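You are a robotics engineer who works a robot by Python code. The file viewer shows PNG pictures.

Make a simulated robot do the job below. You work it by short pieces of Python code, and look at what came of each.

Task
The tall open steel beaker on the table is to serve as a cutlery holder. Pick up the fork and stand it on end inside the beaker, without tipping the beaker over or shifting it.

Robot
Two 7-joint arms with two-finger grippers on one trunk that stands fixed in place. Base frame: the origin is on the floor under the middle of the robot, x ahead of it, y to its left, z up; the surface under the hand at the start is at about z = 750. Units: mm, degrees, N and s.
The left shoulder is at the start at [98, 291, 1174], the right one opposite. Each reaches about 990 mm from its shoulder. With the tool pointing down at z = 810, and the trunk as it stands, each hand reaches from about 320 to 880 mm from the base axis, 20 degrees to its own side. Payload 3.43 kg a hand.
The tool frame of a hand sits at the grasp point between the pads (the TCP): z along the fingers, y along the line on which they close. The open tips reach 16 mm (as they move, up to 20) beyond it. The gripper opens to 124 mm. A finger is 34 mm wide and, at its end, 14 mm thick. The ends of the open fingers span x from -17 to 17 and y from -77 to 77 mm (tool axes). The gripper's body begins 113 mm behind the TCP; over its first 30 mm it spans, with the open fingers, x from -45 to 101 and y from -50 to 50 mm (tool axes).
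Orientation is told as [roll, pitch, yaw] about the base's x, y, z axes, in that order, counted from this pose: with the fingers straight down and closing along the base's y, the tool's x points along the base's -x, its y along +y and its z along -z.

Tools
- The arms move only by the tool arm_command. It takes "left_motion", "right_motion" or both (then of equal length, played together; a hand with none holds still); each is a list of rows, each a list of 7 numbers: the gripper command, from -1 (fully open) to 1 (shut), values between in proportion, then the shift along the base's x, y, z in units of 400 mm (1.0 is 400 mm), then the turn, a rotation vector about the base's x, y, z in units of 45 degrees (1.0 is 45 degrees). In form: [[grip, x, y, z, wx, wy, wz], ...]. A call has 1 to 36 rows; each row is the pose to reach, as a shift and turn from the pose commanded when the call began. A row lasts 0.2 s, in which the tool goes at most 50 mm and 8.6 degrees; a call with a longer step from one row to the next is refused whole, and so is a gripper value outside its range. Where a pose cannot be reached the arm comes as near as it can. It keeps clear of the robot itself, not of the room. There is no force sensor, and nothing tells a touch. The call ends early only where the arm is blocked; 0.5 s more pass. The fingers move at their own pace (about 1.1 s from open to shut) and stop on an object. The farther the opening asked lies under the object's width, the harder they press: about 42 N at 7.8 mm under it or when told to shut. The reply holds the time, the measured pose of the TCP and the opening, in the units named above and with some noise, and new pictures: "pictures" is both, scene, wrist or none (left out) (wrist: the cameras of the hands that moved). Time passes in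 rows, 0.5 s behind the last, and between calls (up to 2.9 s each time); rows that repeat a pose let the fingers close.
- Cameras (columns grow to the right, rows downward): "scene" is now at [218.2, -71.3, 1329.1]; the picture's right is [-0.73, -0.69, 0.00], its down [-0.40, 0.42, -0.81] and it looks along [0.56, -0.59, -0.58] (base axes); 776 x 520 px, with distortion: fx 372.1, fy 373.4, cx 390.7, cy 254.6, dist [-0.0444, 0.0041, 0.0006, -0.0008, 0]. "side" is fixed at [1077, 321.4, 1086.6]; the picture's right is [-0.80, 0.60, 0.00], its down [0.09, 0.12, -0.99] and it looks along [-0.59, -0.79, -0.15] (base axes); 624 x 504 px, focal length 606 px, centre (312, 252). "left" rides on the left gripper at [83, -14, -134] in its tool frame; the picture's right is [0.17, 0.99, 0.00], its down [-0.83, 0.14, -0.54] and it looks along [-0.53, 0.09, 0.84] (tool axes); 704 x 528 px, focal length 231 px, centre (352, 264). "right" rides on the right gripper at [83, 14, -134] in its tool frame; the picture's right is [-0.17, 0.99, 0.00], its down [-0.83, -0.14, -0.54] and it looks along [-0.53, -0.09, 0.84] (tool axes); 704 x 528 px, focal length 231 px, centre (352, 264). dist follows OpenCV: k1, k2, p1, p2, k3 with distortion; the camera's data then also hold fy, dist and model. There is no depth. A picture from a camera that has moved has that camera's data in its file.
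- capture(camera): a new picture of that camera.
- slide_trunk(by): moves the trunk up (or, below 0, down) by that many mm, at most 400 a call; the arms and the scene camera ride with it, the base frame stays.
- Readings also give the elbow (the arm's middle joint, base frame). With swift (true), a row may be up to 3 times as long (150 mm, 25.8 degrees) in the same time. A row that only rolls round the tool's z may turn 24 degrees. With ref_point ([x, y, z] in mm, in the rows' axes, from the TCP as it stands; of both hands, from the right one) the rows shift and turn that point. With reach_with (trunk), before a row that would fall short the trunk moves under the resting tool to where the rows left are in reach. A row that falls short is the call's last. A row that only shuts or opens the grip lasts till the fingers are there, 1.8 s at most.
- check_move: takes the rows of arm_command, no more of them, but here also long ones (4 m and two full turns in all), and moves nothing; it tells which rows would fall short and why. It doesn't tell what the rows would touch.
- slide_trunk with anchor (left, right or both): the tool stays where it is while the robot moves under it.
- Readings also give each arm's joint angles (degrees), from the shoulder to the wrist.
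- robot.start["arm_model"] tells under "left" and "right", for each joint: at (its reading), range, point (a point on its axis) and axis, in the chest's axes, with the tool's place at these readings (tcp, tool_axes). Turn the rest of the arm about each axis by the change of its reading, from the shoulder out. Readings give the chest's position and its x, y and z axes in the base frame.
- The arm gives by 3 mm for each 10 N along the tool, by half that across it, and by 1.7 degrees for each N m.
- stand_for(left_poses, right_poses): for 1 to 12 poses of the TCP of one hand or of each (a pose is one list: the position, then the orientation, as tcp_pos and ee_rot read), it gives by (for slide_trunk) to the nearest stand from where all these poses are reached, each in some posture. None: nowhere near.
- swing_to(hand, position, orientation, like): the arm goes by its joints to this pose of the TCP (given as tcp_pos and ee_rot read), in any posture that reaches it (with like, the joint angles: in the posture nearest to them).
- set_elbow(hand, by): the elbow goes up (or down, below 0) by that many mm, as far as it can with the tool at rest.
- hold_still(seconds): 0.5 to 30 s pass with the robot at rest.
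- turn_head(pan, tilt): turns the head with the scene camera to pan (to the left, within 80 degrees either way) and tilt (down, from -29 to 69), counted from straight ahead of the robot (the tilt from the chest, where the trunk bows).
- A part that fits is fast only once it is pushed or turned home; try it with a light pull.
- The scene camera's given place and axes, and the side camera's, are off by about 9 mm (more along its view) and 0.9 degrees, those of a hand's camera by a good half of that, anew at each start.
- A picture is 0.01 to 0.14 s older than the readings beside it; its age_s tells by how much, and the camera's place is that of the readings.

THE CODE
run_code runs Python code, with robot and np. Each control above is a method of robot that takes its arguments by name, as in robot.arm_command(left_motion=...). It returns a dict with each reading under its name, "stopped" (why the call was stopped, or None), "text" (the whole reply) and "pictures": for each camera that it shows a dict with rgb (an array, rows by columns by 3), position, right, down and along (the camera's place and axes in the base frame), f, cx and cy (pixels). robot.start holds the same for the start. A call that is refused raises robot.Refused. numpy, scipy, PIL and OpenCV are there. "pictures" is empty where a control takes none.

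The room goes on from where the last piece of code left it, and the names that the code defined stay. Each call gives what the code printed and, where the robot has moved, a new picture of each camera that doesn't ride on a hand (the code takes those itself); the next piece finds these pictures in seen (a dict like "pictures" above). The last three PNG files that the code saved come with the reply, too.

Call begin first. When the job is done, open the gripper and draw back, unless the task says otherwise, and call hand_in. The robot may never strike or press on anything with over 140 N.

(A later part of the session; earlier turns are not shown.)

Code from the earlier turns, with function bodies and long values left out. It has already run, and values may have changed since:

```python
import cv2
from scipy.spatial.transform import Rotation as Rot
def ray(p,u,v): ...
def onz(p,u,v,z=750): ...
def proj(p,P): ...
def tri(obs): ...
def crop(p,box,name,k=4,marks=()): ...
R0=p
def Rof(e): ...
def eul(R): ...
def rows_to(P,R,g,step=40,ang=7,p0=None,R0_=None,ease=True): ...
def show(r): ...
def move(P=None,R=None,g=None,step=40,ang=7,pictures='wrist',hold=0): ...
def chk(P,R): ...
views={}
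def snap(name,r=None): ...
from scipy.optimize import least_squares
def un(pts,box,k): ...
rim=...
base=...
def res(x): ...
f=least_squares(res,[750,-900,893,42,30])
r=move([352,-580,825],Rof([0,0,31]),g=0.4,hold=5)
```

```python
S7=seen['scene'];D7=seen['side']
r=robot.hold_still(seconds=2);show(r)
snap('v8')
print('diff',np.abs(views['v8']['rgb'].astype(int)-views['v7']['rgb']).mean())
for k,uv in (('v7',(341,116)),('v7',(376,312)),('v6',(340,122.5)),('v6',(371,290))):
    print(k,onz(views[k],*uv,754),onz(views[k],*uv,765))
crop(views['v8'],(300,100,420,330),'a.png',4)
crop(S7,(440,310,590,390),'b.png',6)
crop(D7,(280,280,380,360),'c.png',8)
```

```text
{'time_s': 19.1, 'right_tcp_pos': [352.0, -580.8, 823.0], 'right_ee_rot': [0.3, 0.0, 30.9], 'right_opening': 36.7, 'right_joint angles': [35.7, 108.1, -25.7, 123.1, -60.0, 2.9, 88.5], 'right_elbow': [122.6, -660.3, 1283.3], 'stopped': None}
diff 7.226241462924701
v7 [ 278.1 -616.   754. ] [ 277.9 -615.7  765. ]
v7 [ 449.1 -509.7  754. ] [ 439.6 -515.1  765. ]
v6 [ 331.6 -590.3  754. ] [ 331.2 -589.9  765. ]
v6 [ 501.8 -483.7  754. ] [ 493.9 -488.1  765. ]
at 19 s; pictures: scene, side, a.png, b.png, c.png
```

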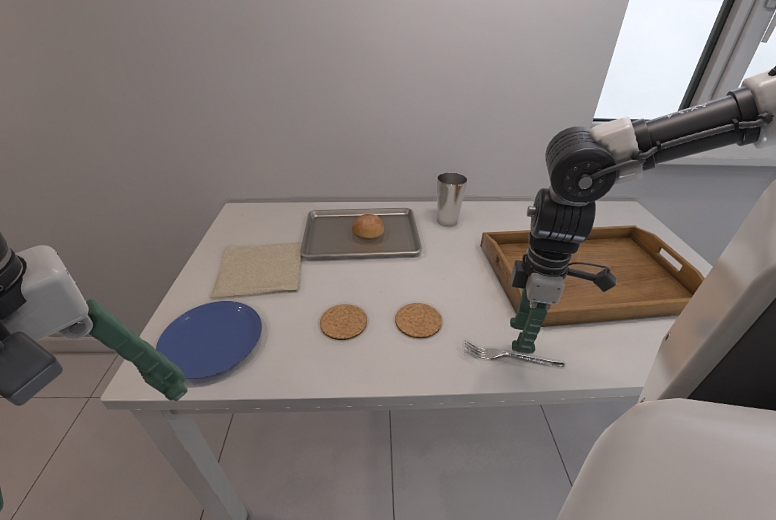

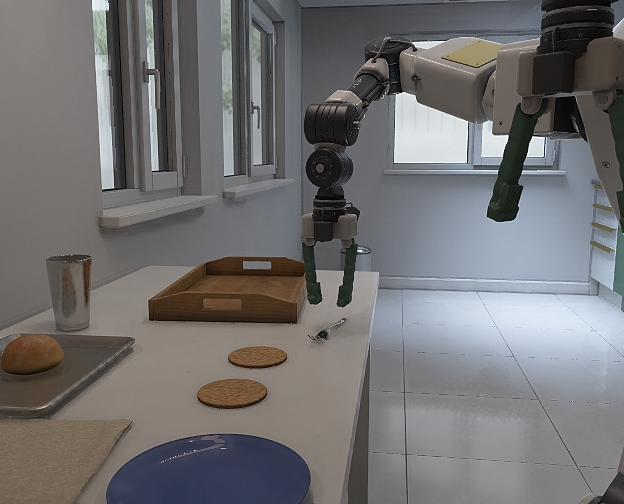

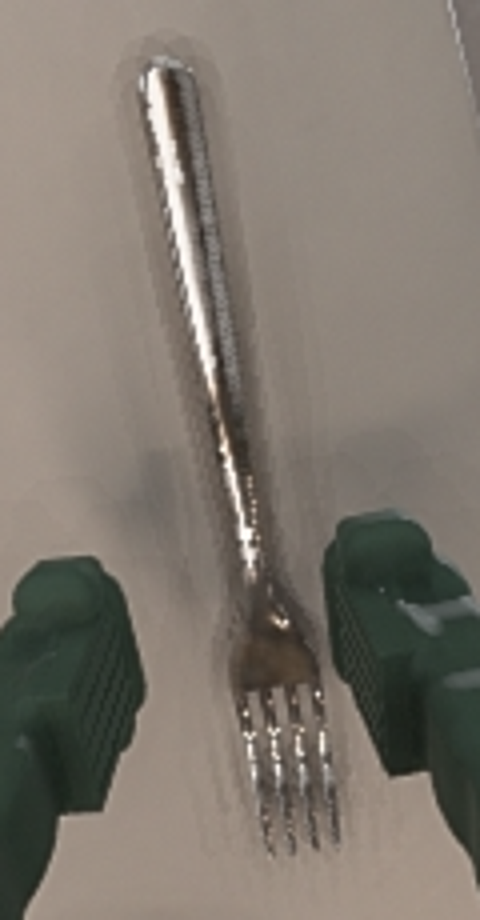

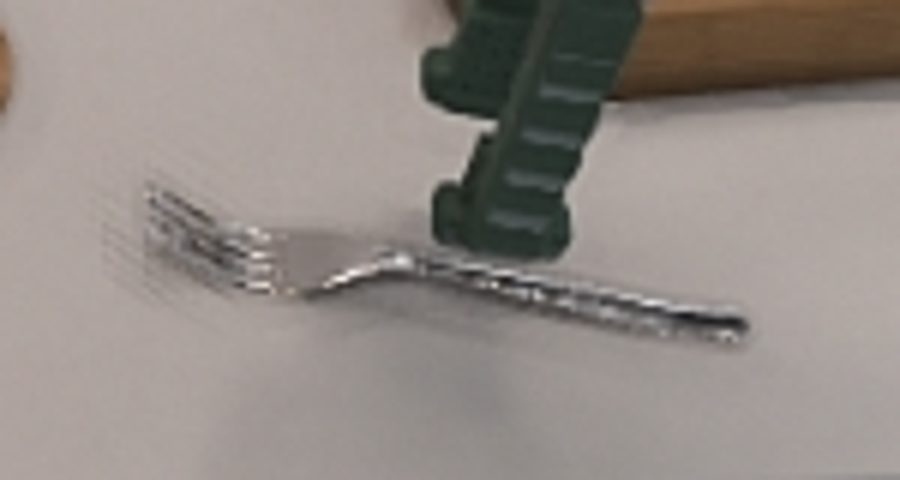

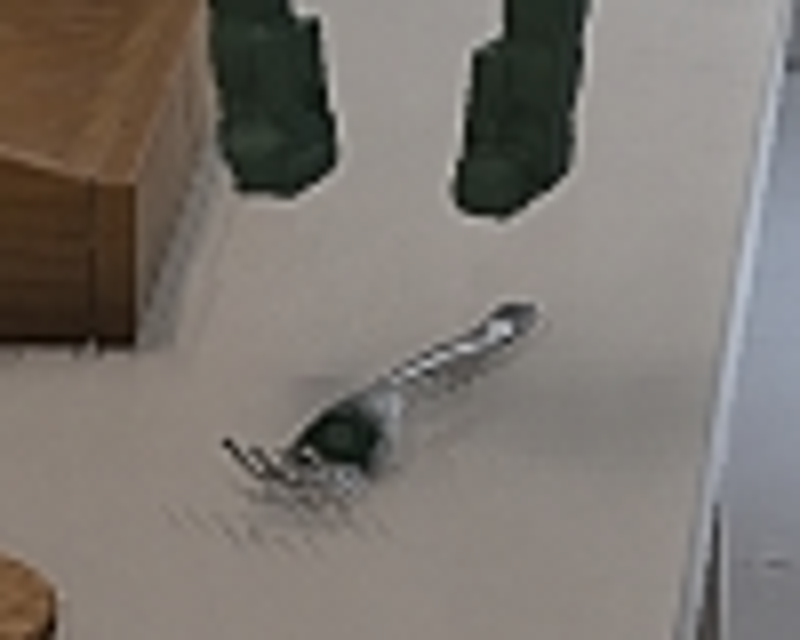

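```python
r=move([330,-560,860],Rof([0,0,31]),hold=0,pictures='none')
r=move([400,-500,850],Rof([0,0,115]),hold=3); snap('v9',r)
r=move([370,-530,850],Rof([0,0,-15]),hold=3); snap('v10',r)
r=move([310,-596,815],Rof([0,0,32]),hold=3); snap('v11',r)
```

```text
{'time_s': 19.9, 'right_tcp_pos': [330.3, -559.2, 857.2], 'right_ee_rot': [0.1, -0.2, 30.8], 'right_opening': 36.7, 'right_joint angles': [42.1, 114.3, -29.9, 130.7, -58.4, 5.4, 93.2], 'right_elbow': [107.2, -647.7, 1322.8], 'stopped': None}
{'time_s': 22.9, 'right_tcp_pos': [401.4, -500.1, 847.7], 'right_ee_rot': [0.1, -0.1, 114.9], 'right_opening': 36.7, 'right_joint angles': [7.7, 117.1, 5.2, 127.5, -56.9, 5.6, 22.0], 'right_elbow': [203.3, -630.8, 1319.3], 'stopped': None}
{'time_s': 27.4, 'right_tcp_pos': [370.2, -529.5, 848.6], 'right_ee_rot': [0.1, -0.1, -15.2], 'right_opening': 36.7, 'right_joint angles': [25.9, 106.6, -5.4, 128.7, -68.5, 4.0, 145.1], 'right_elbow': [145.3, -662.6, 1272.4], 'stopped': None}
{'time_s': 29.5, 'right_tcp_pos': [310.9, -595.3, 813.0], 'right_ee_rot': [0.0, 0.0, 32.1], 'right_opening': 36.7, 'right_joint angles': [43.4, 114.2, -41.9, 125.9, -50.6, 2.4, 83.8], 'right_elbow': [99.0, -650.0, 1310.0], 'stopped': None}
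at 30 s; pictures: scene, side, v9.png, v10.png, v11.png
```

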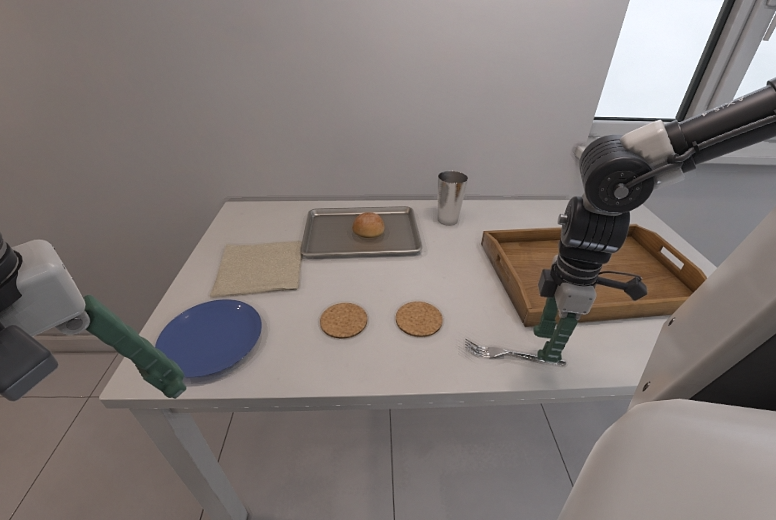

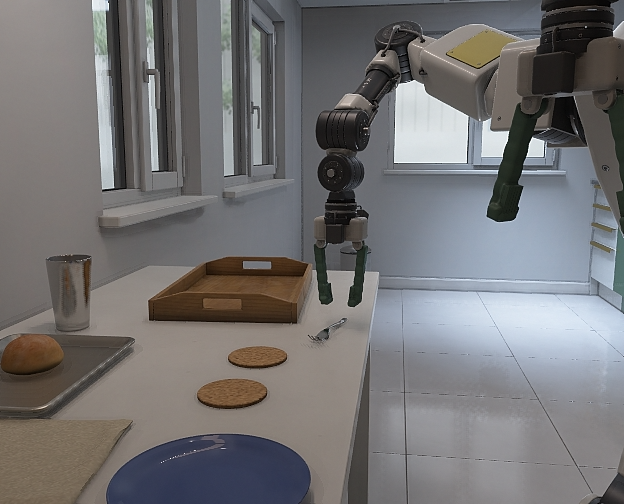

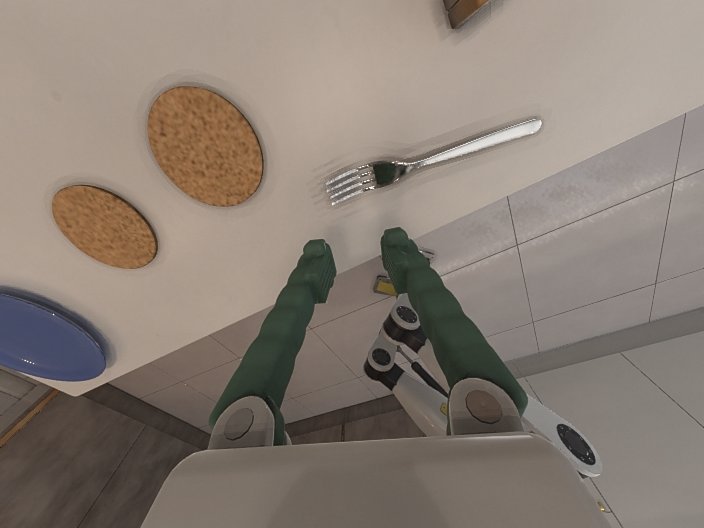

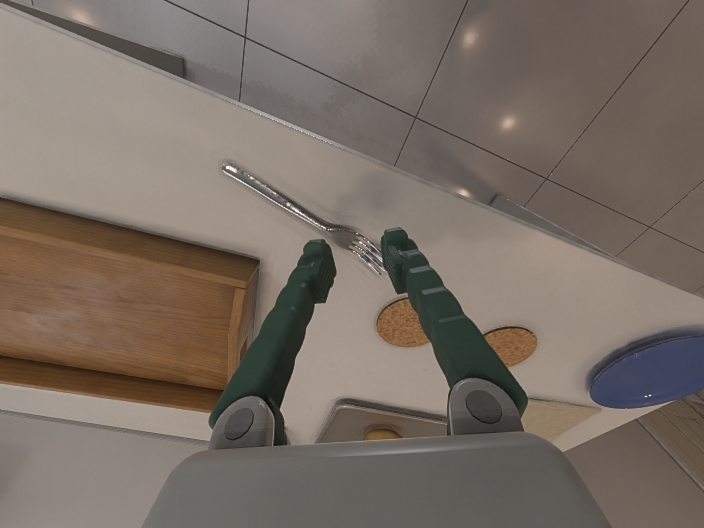

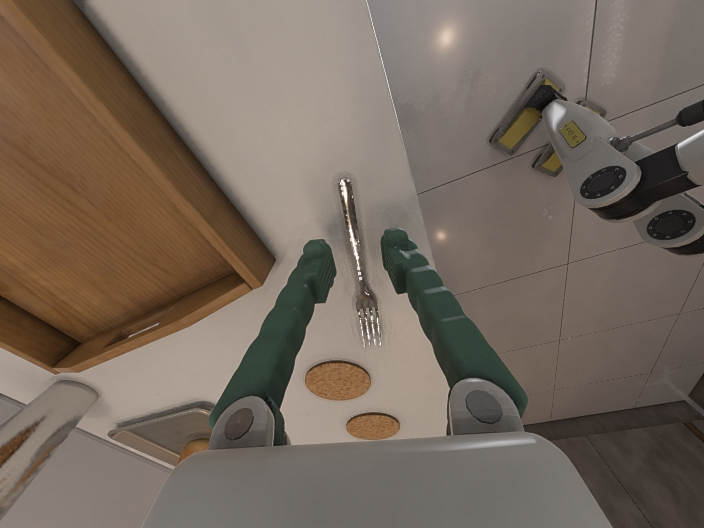

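```python
views['v0']=R0
def coaster_edge(p,C):
    uv=proj(p,C); a=p['rgb'].astype(float)
    a=cv2.GaussianBlur(a,(0,0),0.7)
    m=((a[...,0]-a[...,2])>42)&(a[...,0]>95)
    m=cv2.morphologyEx(m.astype(np.uint8),cv2.MORPH_CLOSE,np.ones((3,3)))
    n,lab=cv2.connectedComponents(m)
    l=lab[int(uv[1]),int(uv[0])]
    if l==0: return None
    c=max(cv2.findContours((lab==l).astype(np.uint8),cv2.RETR_EXTERNAL,cv2.CHAIN_APPROX_NONE)[0],key=len)[:,0,:].astype(float)
    cen=c.mean(0); d=c-cen; c=c+0.5*d/np.linalg.norm(d,axis=1)[:,None]
    return c[np.linspace(0,len(c)-1,24).astype(int)]
C0=[[558,-518,756],[670,-408,756]]
use={'v0':[0,1],'v1':[0],'v5':[0],'v6':[0,1],'v8':[0,1],'v9':[0,1],'v11':[0,1]}
edges=[(k,i,coaster_edge(views[k],C0[i])) for k,ii in use.items() for i in ii]
edges=[e for e in edges if e[2] is not None]
for k,i,c in edges:
    P=np.array([onz(views[k],u,v,756) for u,v in c]); print(k,i,(P.max(0)+P.min(0))/2,(P.max(0)-P.min(0)))
crop(views['v9'],(310,100,560,220),'a.png',5)
crop(views['v10'],(210,150,400,290),'b.png',5)
crop(views['v11'],(290,165,430,360),'c.png',5)
```

```text
v0 0 [ 554.9 -518.4  756. ] [99.4 98.1  0. ]
v0 1 [ 666.4 -407.3  756. ] [100.9  97.    0. ]
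v1 0 [ 545.9 -521.1  756. ] [97.1 99.3  0. ]
v5 0 [ 543.3 -519.7  756. ] [95.6 98.9  0. ]
v6 0 [ 551.1 -518.7  756. ] [98.3 98.9  0. ]
v6 1 [ 662.7 -409.3  756. ] [99.2 99.4  0. ]
v8 0 [ 549.1 -520.   756. ] [97.5 98.3  0. ]
v8 1 [ 659.6 -411.1  756. ] [98.7 98.3  0. ]
v9 0 [ 541.2 -520.1  756. ] [97.  96.2  0. ]
v9 1 [ 650.5 -412.3  756. ] [96.4 98.2  0. ]
v11 0 [ 547.9 -519.7  756. ] [99.1 97.8  0. ]
v11 1 [ 660.3 -409.7  756. ] [102.8 100.    0. ]
at 30 s; pictures: a.png, b.png, c.png
```

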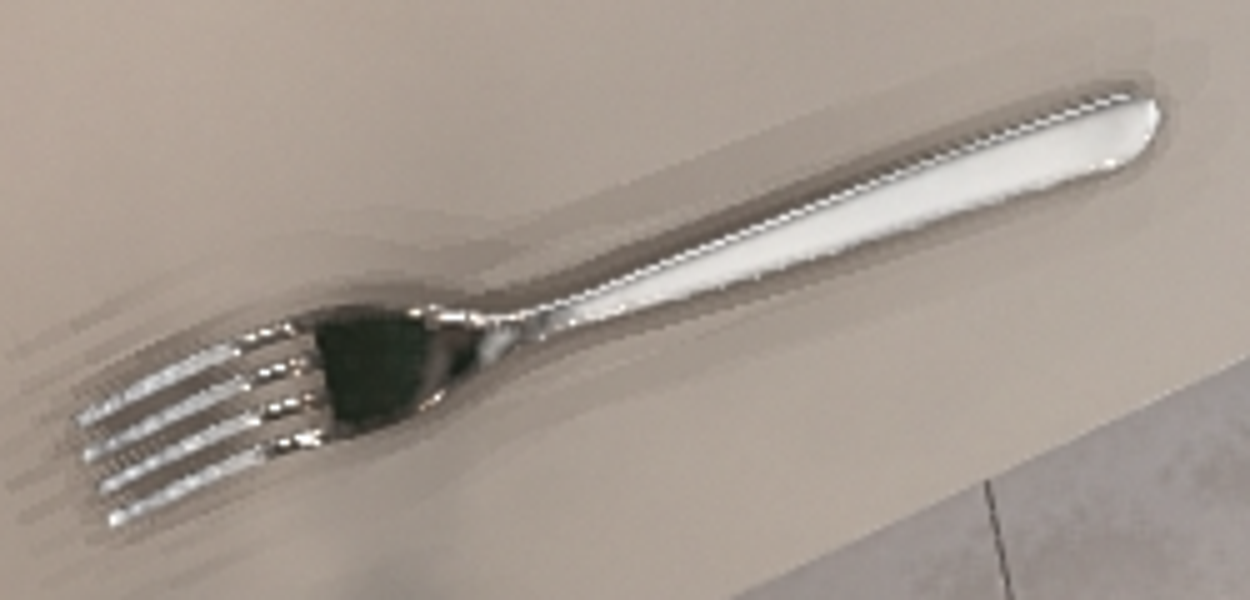

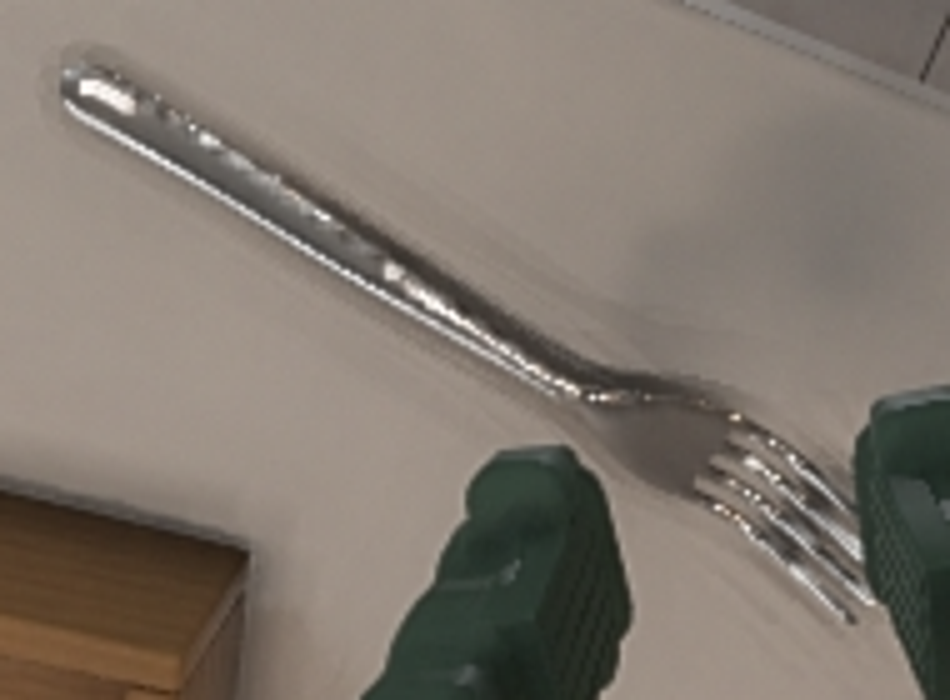

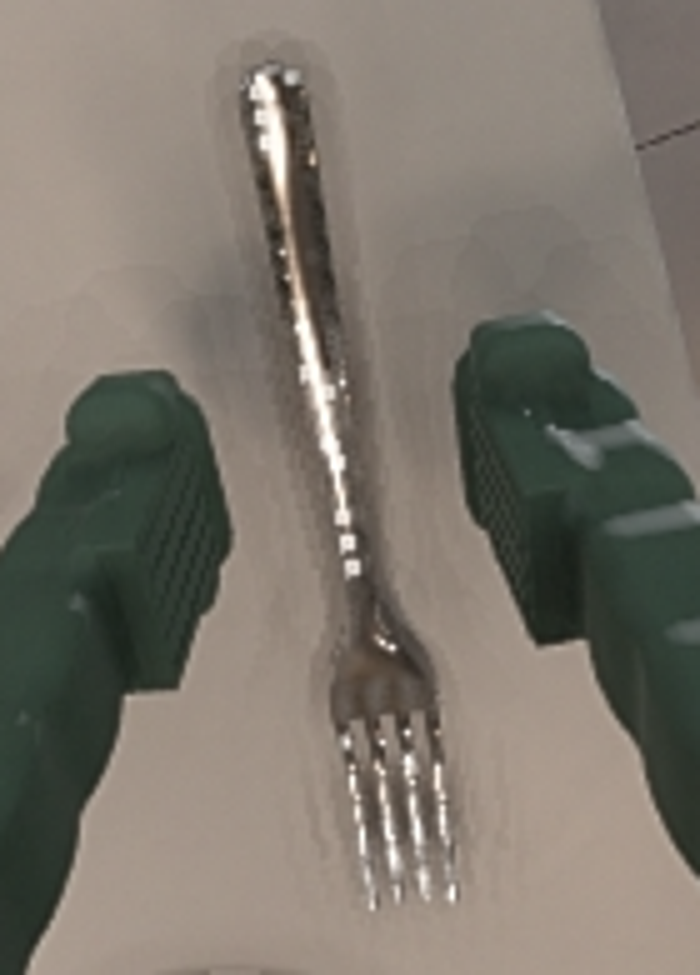

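```python
def fix(p,h):
    A=np.array([p['right'],p['down'],p['along']],float).T
    q=dict(p); q['position']=np.array(p['position'])+A@h[:3]
    B=A@Rot.from_rotvec(h[3:6],degrees=True).as_matrix()
    q['right'],q['down'],q['along']=B[:,0],B[:,1],B[:,2]; return q
b8,b9,b10,b11=(300,100),(310,100),(210,150),(290,165)
pts={'end':[('v8',un([(163,58)],b8,4)[0]),('v9',un([(1160,118)],b9,5)[0]),('v10',un([(62,76)],b10,5)[0]),('v11',un([(270,63)],b11,5)[0])],
 'tineL':[('v8',un([(271,856)],b8,4)[0]),('v9',un([(78,422)],b9,5)[0]),('v10',un([(855,623)],b10,5)[0]),('v11',un([(374,909)],b11,5)[0])],
 'tineR':[('v8',un([(338,845)],b8,4)[0]),('v9',un([(110,523)],b9,5)[0]),('v11',un([(455,902)],b11,5)[0])],
 'root':[('v8',un([(278,688)],b8,4)[0]),('v9',un([(322,378)],b9,5)[0]),('v10',un([(715,458)],b10,5)[0]),('v11',un([(388,714)],b11,5)[0])],
 'neck':[('v9',un([(530,325)],b9,5)[0]),('v10',un([(575,395)],b10,5)[0]),('v11',un([(354,575)],b11,5)[0])]}
names=list(pts)
def resBA(x):
    h=x[:6]; V={k:fix(v,h) for k,v in views.items()}; out=[]
    cz,cr=x[10],x[11]
    for k,i,c in edges:
        cc=x[6+2*i:8+2*i]; dist=np.linalg.norm(np.array([*cc,cz])-V[k]['position'])
        for u,v in c: out.append(0.4*(np.linalg.norm(onz(V[k],u,v,cz)[:2]-cc)-cr)*231/dist)
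    b=x[12:16]
    for k,pp in rim.items():
        dist=np.linalg.norm(b[:3]-V[k]['position'])
        for u,v in pp: out.append(0.5*(np.linalg.norm(onz(V[k],u,v,b[2])[:2]-b[:2])-b[3])*231/dist)
    for j,n in enumerate(names):
        for k,uv in pts[n]: out+=list((0.4 if n=='neck' else 1)*(proj(V[k],x[16+3*j:19+3*j])-uv))
    out+=list(h[:3]/4*0.7)+list(h[3:]/0.5*0.7)
    return np.array(out)
x0=np.r_[np.zeros(6),550,-519,660,-410,756,49,745,-902,889,40,278,-616,754,445,-523,765,434,-506,765,400,-538,754,370,-560,765]
f=least_squares(resBA,x0); X=f.x; H=X[:6]
np.set_printoptions(precision=2)
print('H',H,'rms',np.sqrt(np.mean(f.fun**2)));print('coasters',X[6:12]);print('beaker',X[12:16])
FP={n:X[16+3*j:19+3*j] for j,n in enumerate(names)};print(FP)
sd=np.sqrt(np.diag(np.linalg.inv(f.jac.T@f.jac)))*0.7;print(sd)
tip=(FP['tineL']+FP['tineR'])/2; d=tip-FP['end'];print(np.linalg.norm(d),np.degrees(np.arctan2(d[1],d[0])))
```

```text
H [-3.94 -2.52 -7.16  0.04 -0.13 -0.54] rms 0.3070996239827795
coasters [ 550.72 -522.92  662.71 -410.65  756.05   50.06]
beaker [ 750.05 -901.56  890.65   41.44]
{'end': array([ 272.38, -624.28,  753.32]), 'tineL': array([ 440.47, -528.73,  770.1 ]), 'tineR': array([ 430.37, -512.36,  770.06]), 'root': array([ 397.35, -544.56,  751.54]), 'neck': array([ 364.91, -565.78,  753.54])}
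[0.71 1.05 1.42 0.09 0.14 0.14 0.54 0.6  0.89 0.97 1.81 0.21 0.95 0.84
 1.27 0.39 0.47 0.55 1.93 0.66 0.5  1.96 0.74 0.7  2.02 0.55 0.45 2.
 1.17 1.03 3.02]
193.96535184095202 32.466964744041306
at 30 s; pictures: none, as the robot has not moved
```

```python
v=fix(views['v11'],H); Pt=np.array([310.9,-595.3,813.0]);Rt=Rof([0,0,32.1])
marks=[proj(v,Pt+Rt@np.array([x,y,z])) for x in (-17,17) for y in (-18.35,18.35) for z in (20,0,-20)]
crop(v,(290,215,430,315),'a.png',8,marks)
marks=[proj(views['v11'],Pt+Rt@np.array([x,y,z])) for x in (-17,17) for y in (-18.35,18.35) for z in (20,0,-20)]
crop(v,(290,215,430,315),'b.png',8,marks)
crop(seen['scene'],(515,310,595,380),'c.png',10)
```

```text
at 30 s; pictures: a.png, b.png, c.png
```

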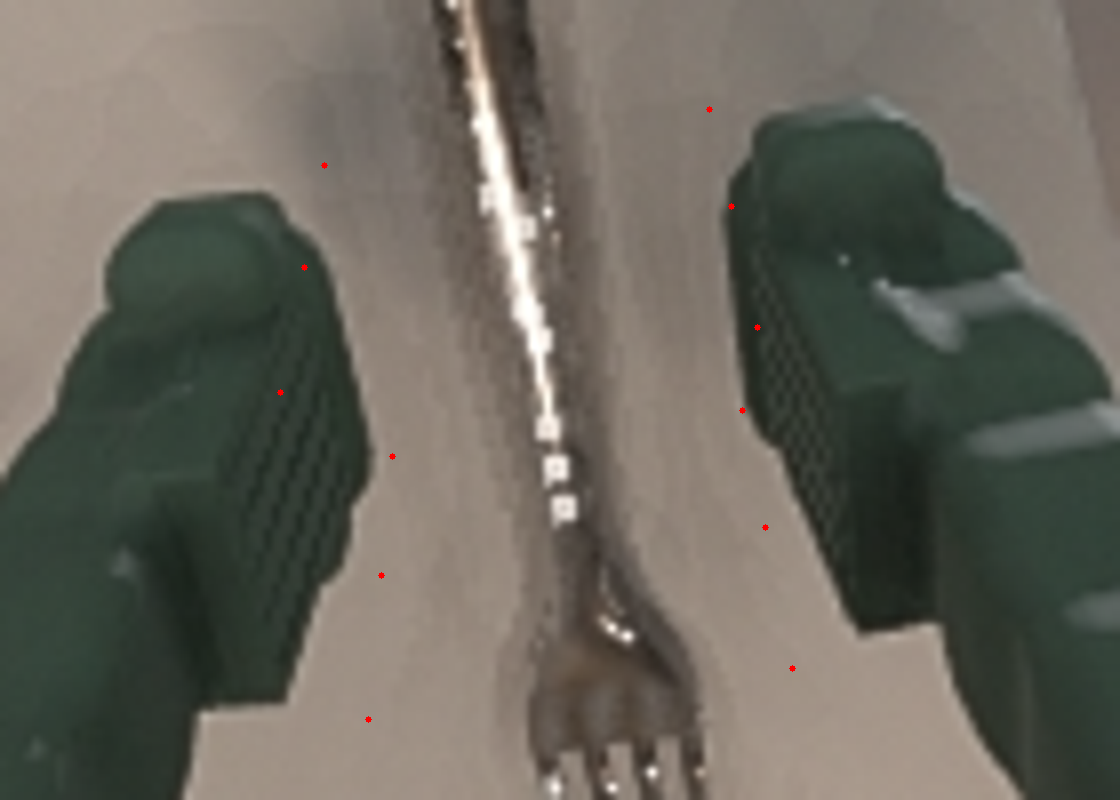

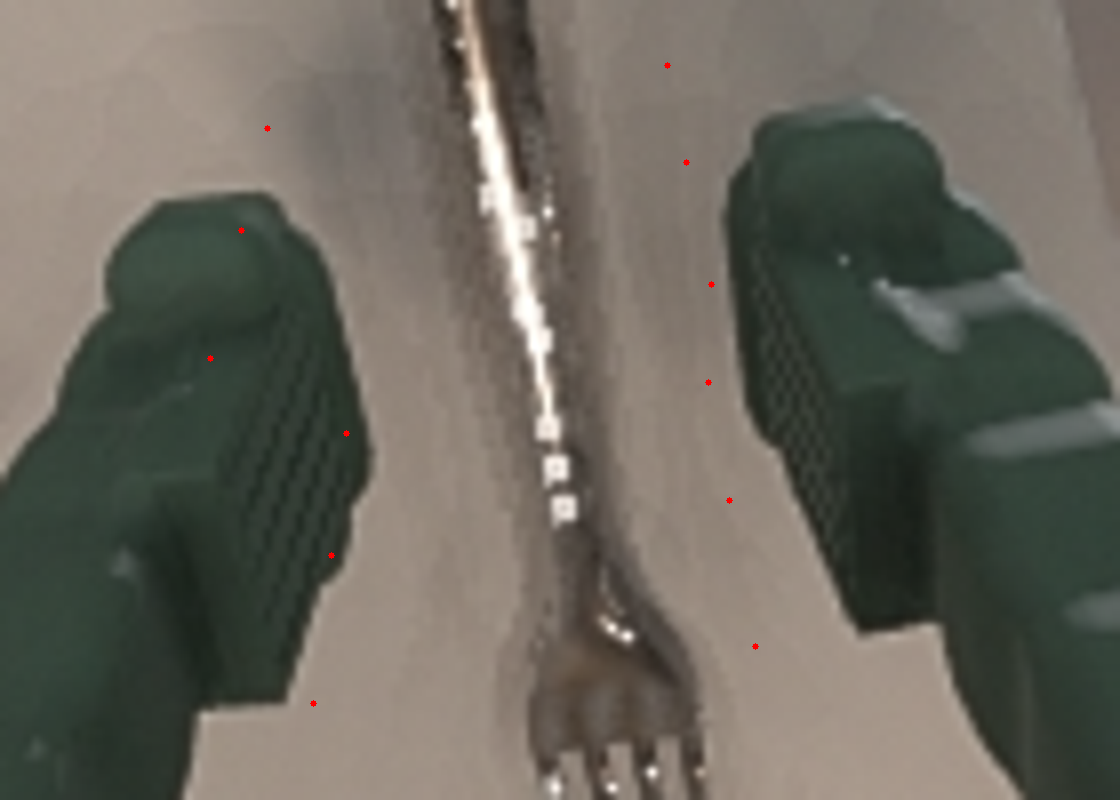

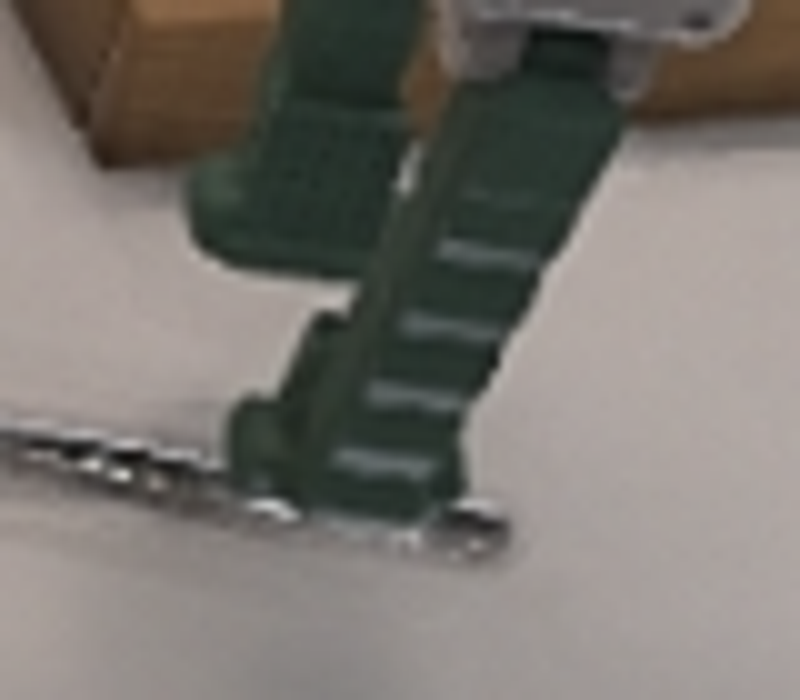

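```python
yaw=32.5; fd=np.array([np.cos(np.radians(yaw)),np.sin(np.radians(yaw)),0])
G=FP['end']+24*fd; print(G)
Rg=Rof([0,0,yaw])
r=move([G[0]-0.5,G[1]-0.5,795],Rg,step=15,hold=2,pictures='none')
r=move([G[0]-0.5,G[1]-0.5,779],Rg,step=8,hold=3); v=fix(snap('v12',r),H)
crop(v,(290,190,430,380),'a.png',5,[proj(v,FP[n]) for n in FP]+[proj(v,G)])
```

```text
[ 292.63 -611.38  753.32]
{'time_s': 30.6, 'right_tcp_pos': [293.1, -613.1, 793.5], 'right_ee_rot': [0.2, -0.1, 32.7], 'right_opening': 36.7, 'right_joint angles': [43.9, 114.4, -48.5, 123.9, -45.8, 1.4, 79.2], 'right_elbow': [97.3, -647.8, 1309.5], 'stopped': None}
{'time_s': 31.7, 'right_tcp_pos': [292.7, -611.7, 777.8], 'right_ee_rot': [0.1, -0.1, 32.7], 'right_opening': 36.7, 'right_joint angles': [43.1, 112.4, -49.1, 123.2, -45.2, -0.5, 78.8], 'right_elbow': [103.5, -656.1, 1296.3], 'stopped': None}
at 32 s; pictures: scene, side, v12.png, a.png
```

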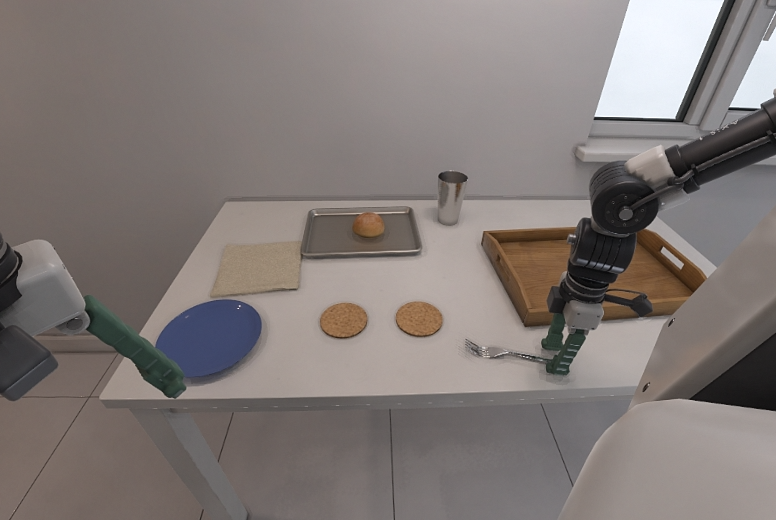

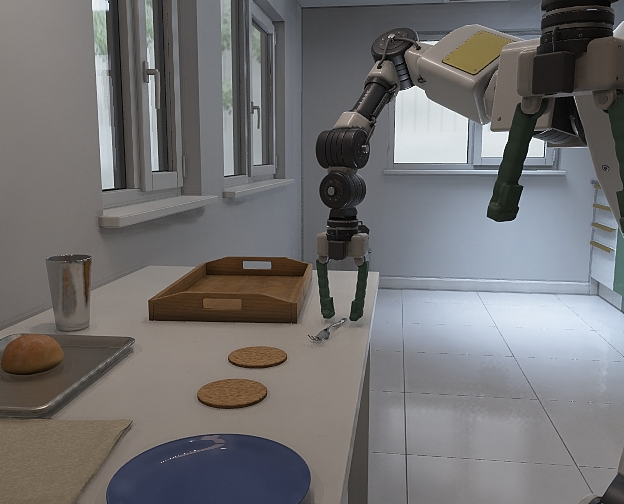

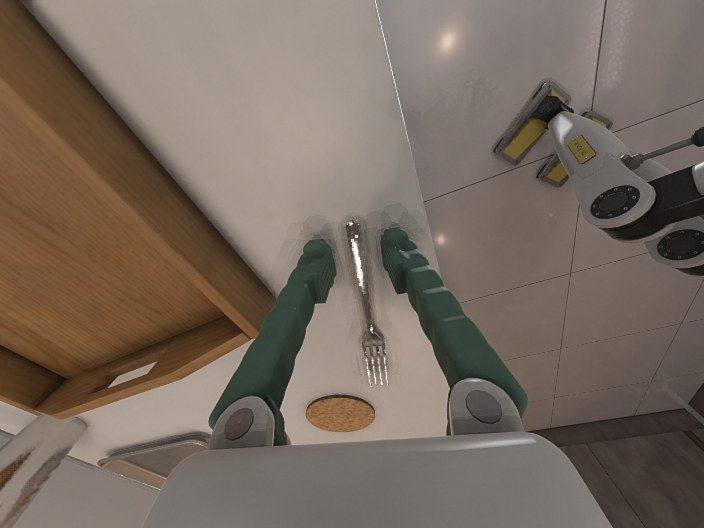

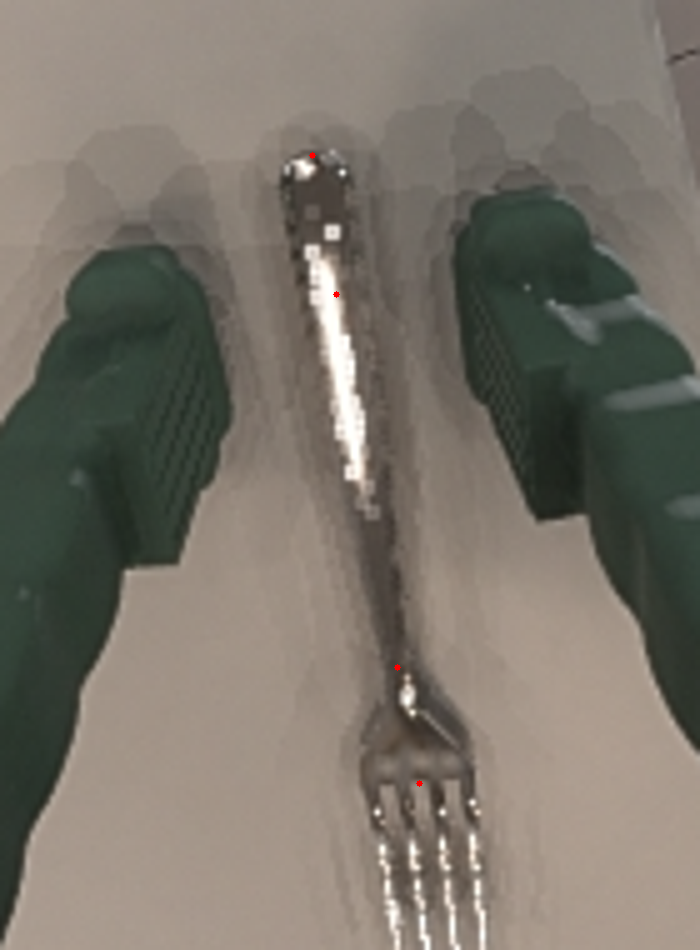

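```python
for z in (775,773,772,771,770):
    r=move([G[0]-0.5,G[1]-0.5,z],Rg,hold=1,pictures='none')
    if r['right_tcp_pos'][2]-z>-0.3: break
v=fix(snap('v13'),H)
crop(v,(290,190,430,380),'a.png',5)
```

```text
{'time_s': 32.4, 'right_tcp_pos': [293.1, -611.8, 773.6], 'right_ee_rot': [0.2, -0.1, 32.7], 'right_opening': 36.7, 'right_joint angles': [42.8, 111.8, -49.0, 123.0, -45.3, -0.9, 78.7], 'right_elbow': [102.6, -656.5, 1293.4], 'stopped': None}
{'time_s': 32.9, 'right_tcp_pos': [293.6, -611.6, 772.1], 'right_ee_rot': [0.2, -0.1, 32.7], 'right_opening': 36.7, 'right_joint angles': [42.6, 111.5, -49.1, 122.8, -45.2, -1.1, 78.6], 'right_elbow': [102.4, -658.9, 1291.3], 'stopped': None}
{'time_s': 33.4, 'right_tcp_pos': [293.5, -611.2, 769.4], 'right_ee_rot': [0.2, -0.1, 32.7], 'right_opening': 36.7, 'right_joint angles': [42.6, 111.4, -49.1, 122.7, -45.2, -1.2, 78.5], 'right_elbow': [103.9, -659.9, 1289.6], 'stopped': None}
{'time_s': 33.9, 'right_tcp_pos': [293.5, -611.7, 769.0], 'right_ee_rot': [0.2, -0.1, 32.7], 'right_opening': 36.7, 'right_joint angles': [42.5, 111.2, -49.0, 122.5, -45.2, -1.2, 78.4], 'right_elbow': [98.3, -658.0, 1288.6], 'stopped': None}
{'time_s': 34.4, 'right_tcp_pos': [293.5, -611.7, 768.9], 'right_ee_rot': [0.1, -0.1, 32.7], 'right_opening': 36.7, 'right_joint angles': [42.5, 111.2, -49.1, 122.5, -45.2, -1.4, 78.5], 'right_elbow': [103.4, -657.8, 1288.2], 'stopped': None}
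at 34 s; pictures: scene, side, v13.png, a.png
```

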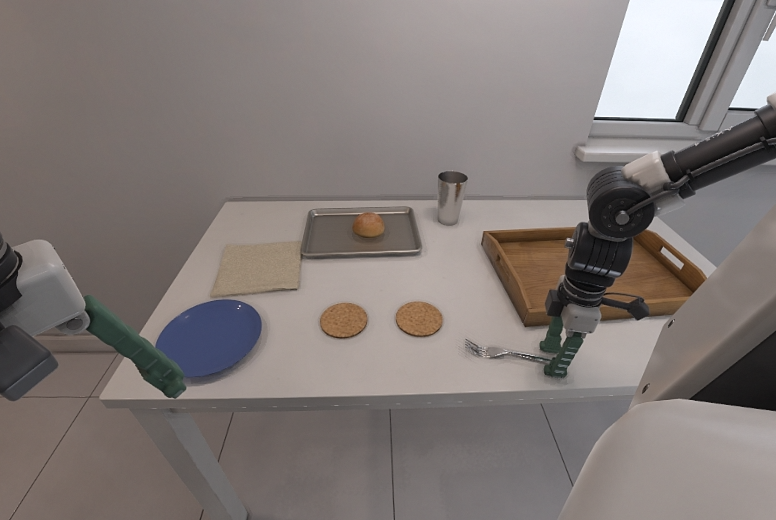

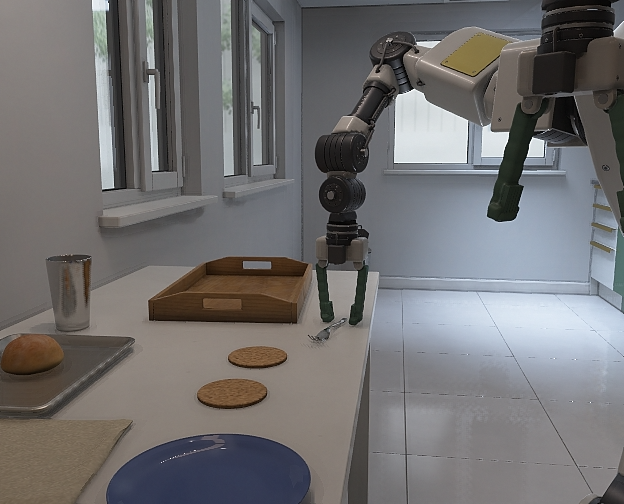

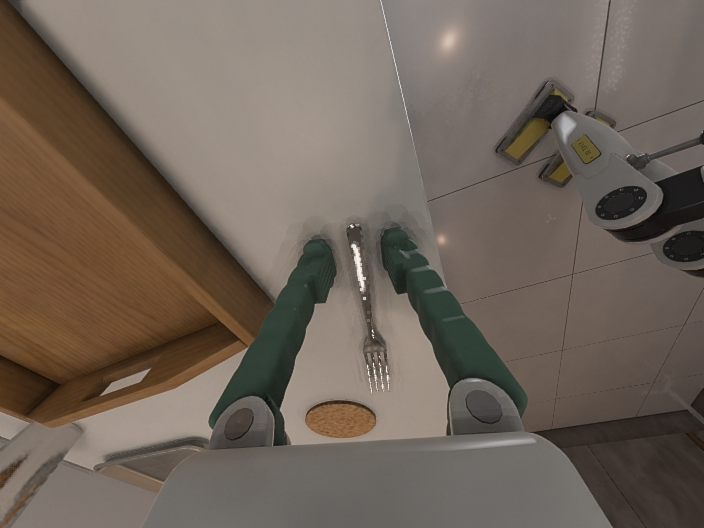

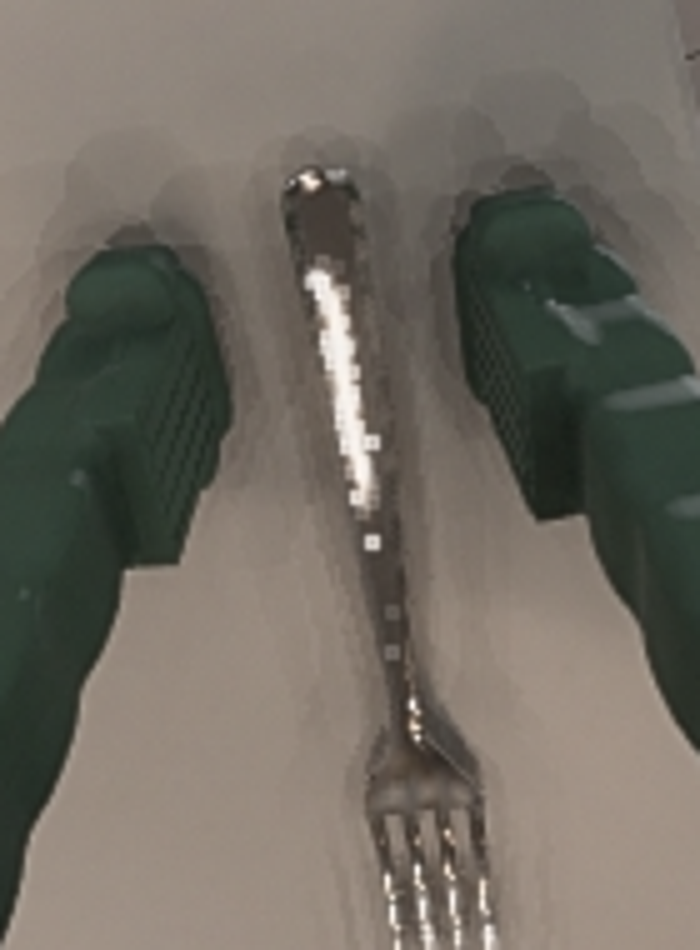

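```python
r=move([G[0]-0.5,G[1]-0.5,770.5],Rg,g=0.65,hold=2,pictures='none')
r=move(g=0.8,hold=2,pictures='none')
r=move(g=1.0,hold=3)
v=fix(snap('v14',r),H)
crop(v,(300,200,420,405),'a.png',5)
```

```text
{'time_s': 35.8, 'right_tcp_pos': [293.4, -611.7, 768.9], 'right_ee_rot': [-0.1, 0.0, 32.6], 'right_opening': 21.5, 'right_joint angles': [42.5, 111.2, -49.1, 122.6, -45.2, -1.4, 78.5], 'right_elbow': [102.0, -656.3, 1288.4], 'stopped': None}
{'time_s': 36.8, 'right_tcp_pos': [293.4, -611.7, 768.9], 'right_ee_rot': [-0.1, 0.0, 32.6], 'right_opening': 12.8, 'right_joint angles': [42.5, 111.2, -49.1, 122.6, -45.2, -1.4, 78.5], 'right_elbow': [102.0, -656.3, 1288.4], 'stopped': None}
{'time_s': 38.2, 'right_tcp_pos': [293.4, -611.7, 769.3], 'right_ee_rot': [-0.1, 0.0, 32.6], 'right_opening': 0.0, 'right_joint angles': [42.5, 111.3, -49.1, 122.6, -45.1, -1.4, 78.5], 'right_elbow': [102.5, -657.4, 1290.9], 'stopped': None}
at 38 s; pictures: scene, side, v14.png, a.png
```

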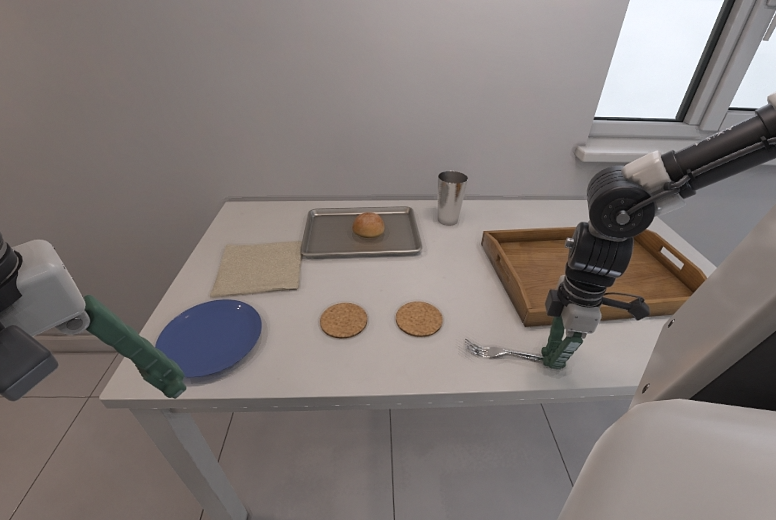

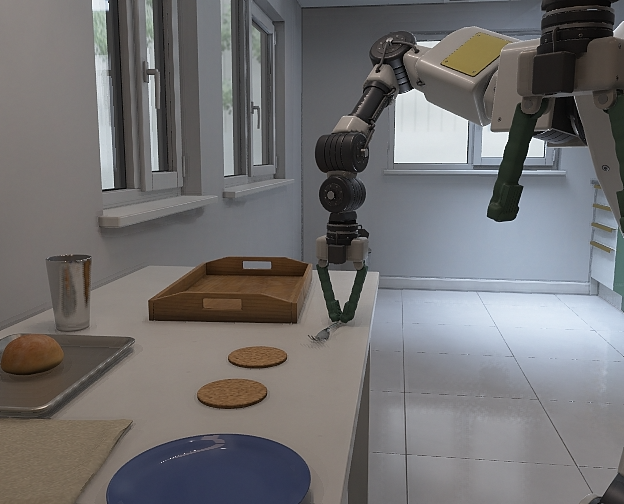

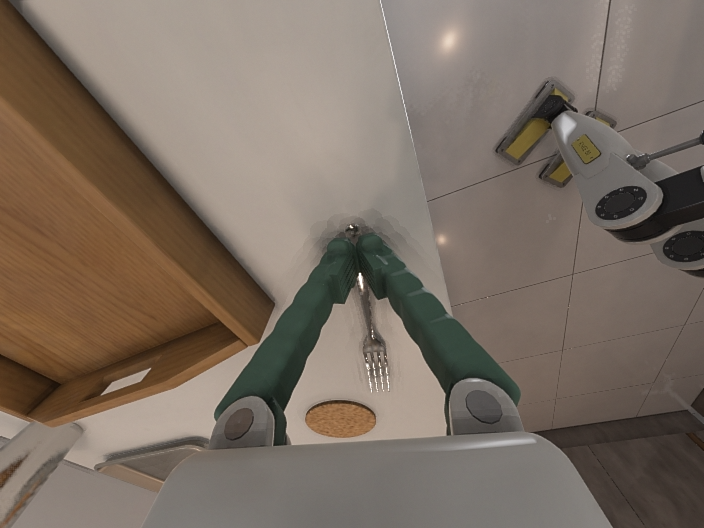

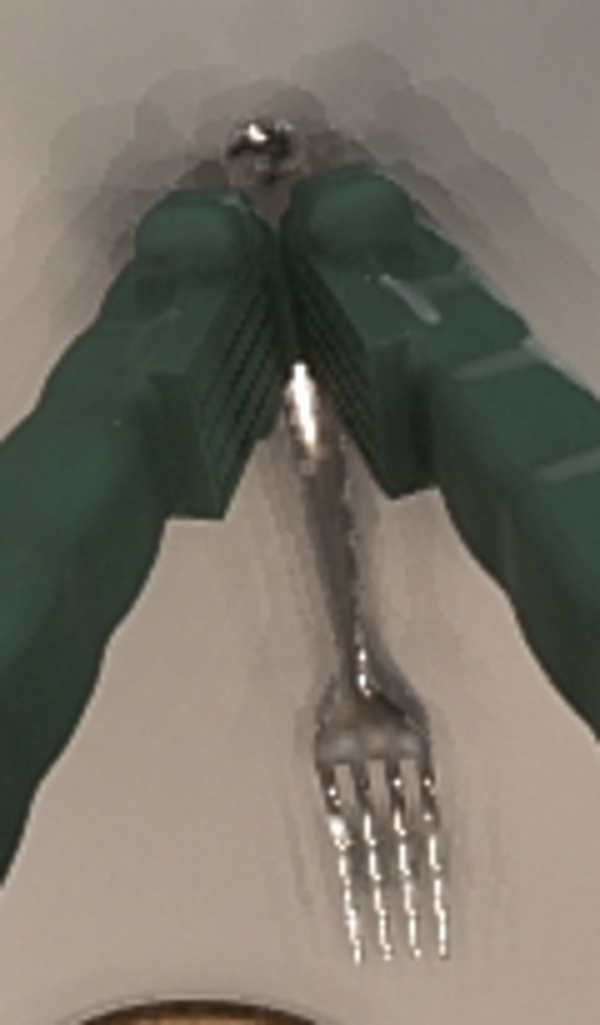

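```python
Sx=seen['scene'];Dx=seen['side']
crop(Dx,(300,280,380,350),'b.png',10)
r=move(g=0.6,hold=3,pictures='none')
for z in (770,769,768,767):
    r=move([G[0]-0.5,G[1]-0.5,z],Rg,hold=2,pictures='none')
    if r['right_tcp_pos'][2]-z>0.8: break
v=fix(snap('v15'),H)
crop(v,(300,200,420,405),'a.png',5)
```

```text
{'time_s': 39.6, 'right_tcp_pos': [293.5, -612.8, 768.3], 'right_ee_rot': [-0.1, 0.0, 32.6], 'right_opening': 24.8, 'right_joint angles': [42.5, 111.2, -49.1, 122.6, -45.1, -1.5, 78.5], 'right_elbow': [103.8, -654.4, 1288.0], 'stopped': None}
{'time_s': 40.3, 'right_tcp_pos': [293.5, -612.8, 768.3], 'right_ee_rot': [-0.1, 0.0, 32.6], 'right_opening': 24.8, 'right_joint angles': [42.5, 111.2, -49.1, 122.6, -45.1, -1.5, 78.5], 'right_elbow': [103.8, -654.4, 1288.0], 'stopped': None}
{'time_s': 41.0, 'right_tcp_pos': [293.6, -612.8, 768.1], 'right_ee_rot': [-0.1, 0.0, 32.6], 'right_opening': 24.8, 'right_joint angles': [42.5, 111.1, -49.1, 122.5, -45.1, -1.5, 78.5], 'right_elbow': [103.8, -654.4, 1288.0], 'stopped': None}
{'time_s': 41.7, 'right_tcp_pos': [293.5, -612.7, 768.1], 'right_ee_rot': [-0.2, 0.0, 32.6], 'right_opening': 24.5, 'right_joint angles': [42.5, 111.1, -49.2, 122.6, -45.0, -1.6, 78.5], 'right_elbow': [103.8, -654.4, 1288.0], 'stopped': None}
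{'time_s': 42.4, 'right_tcp_pos': [293.5, -612.7, 768.0], 'right_ee_rot': [-0.1, 0.0, 32.6], 'right_opening': 24.5, 'right_joint angles': [42.4, 111.1, -49.1, 122.5, -45.1, -1.6, 78.4], 'right_elbow': [103.1, -657.9, 1285.4], 'stopped': None}
at 42 s; pictures: scene, side, b.png, v15.png, a.png
```

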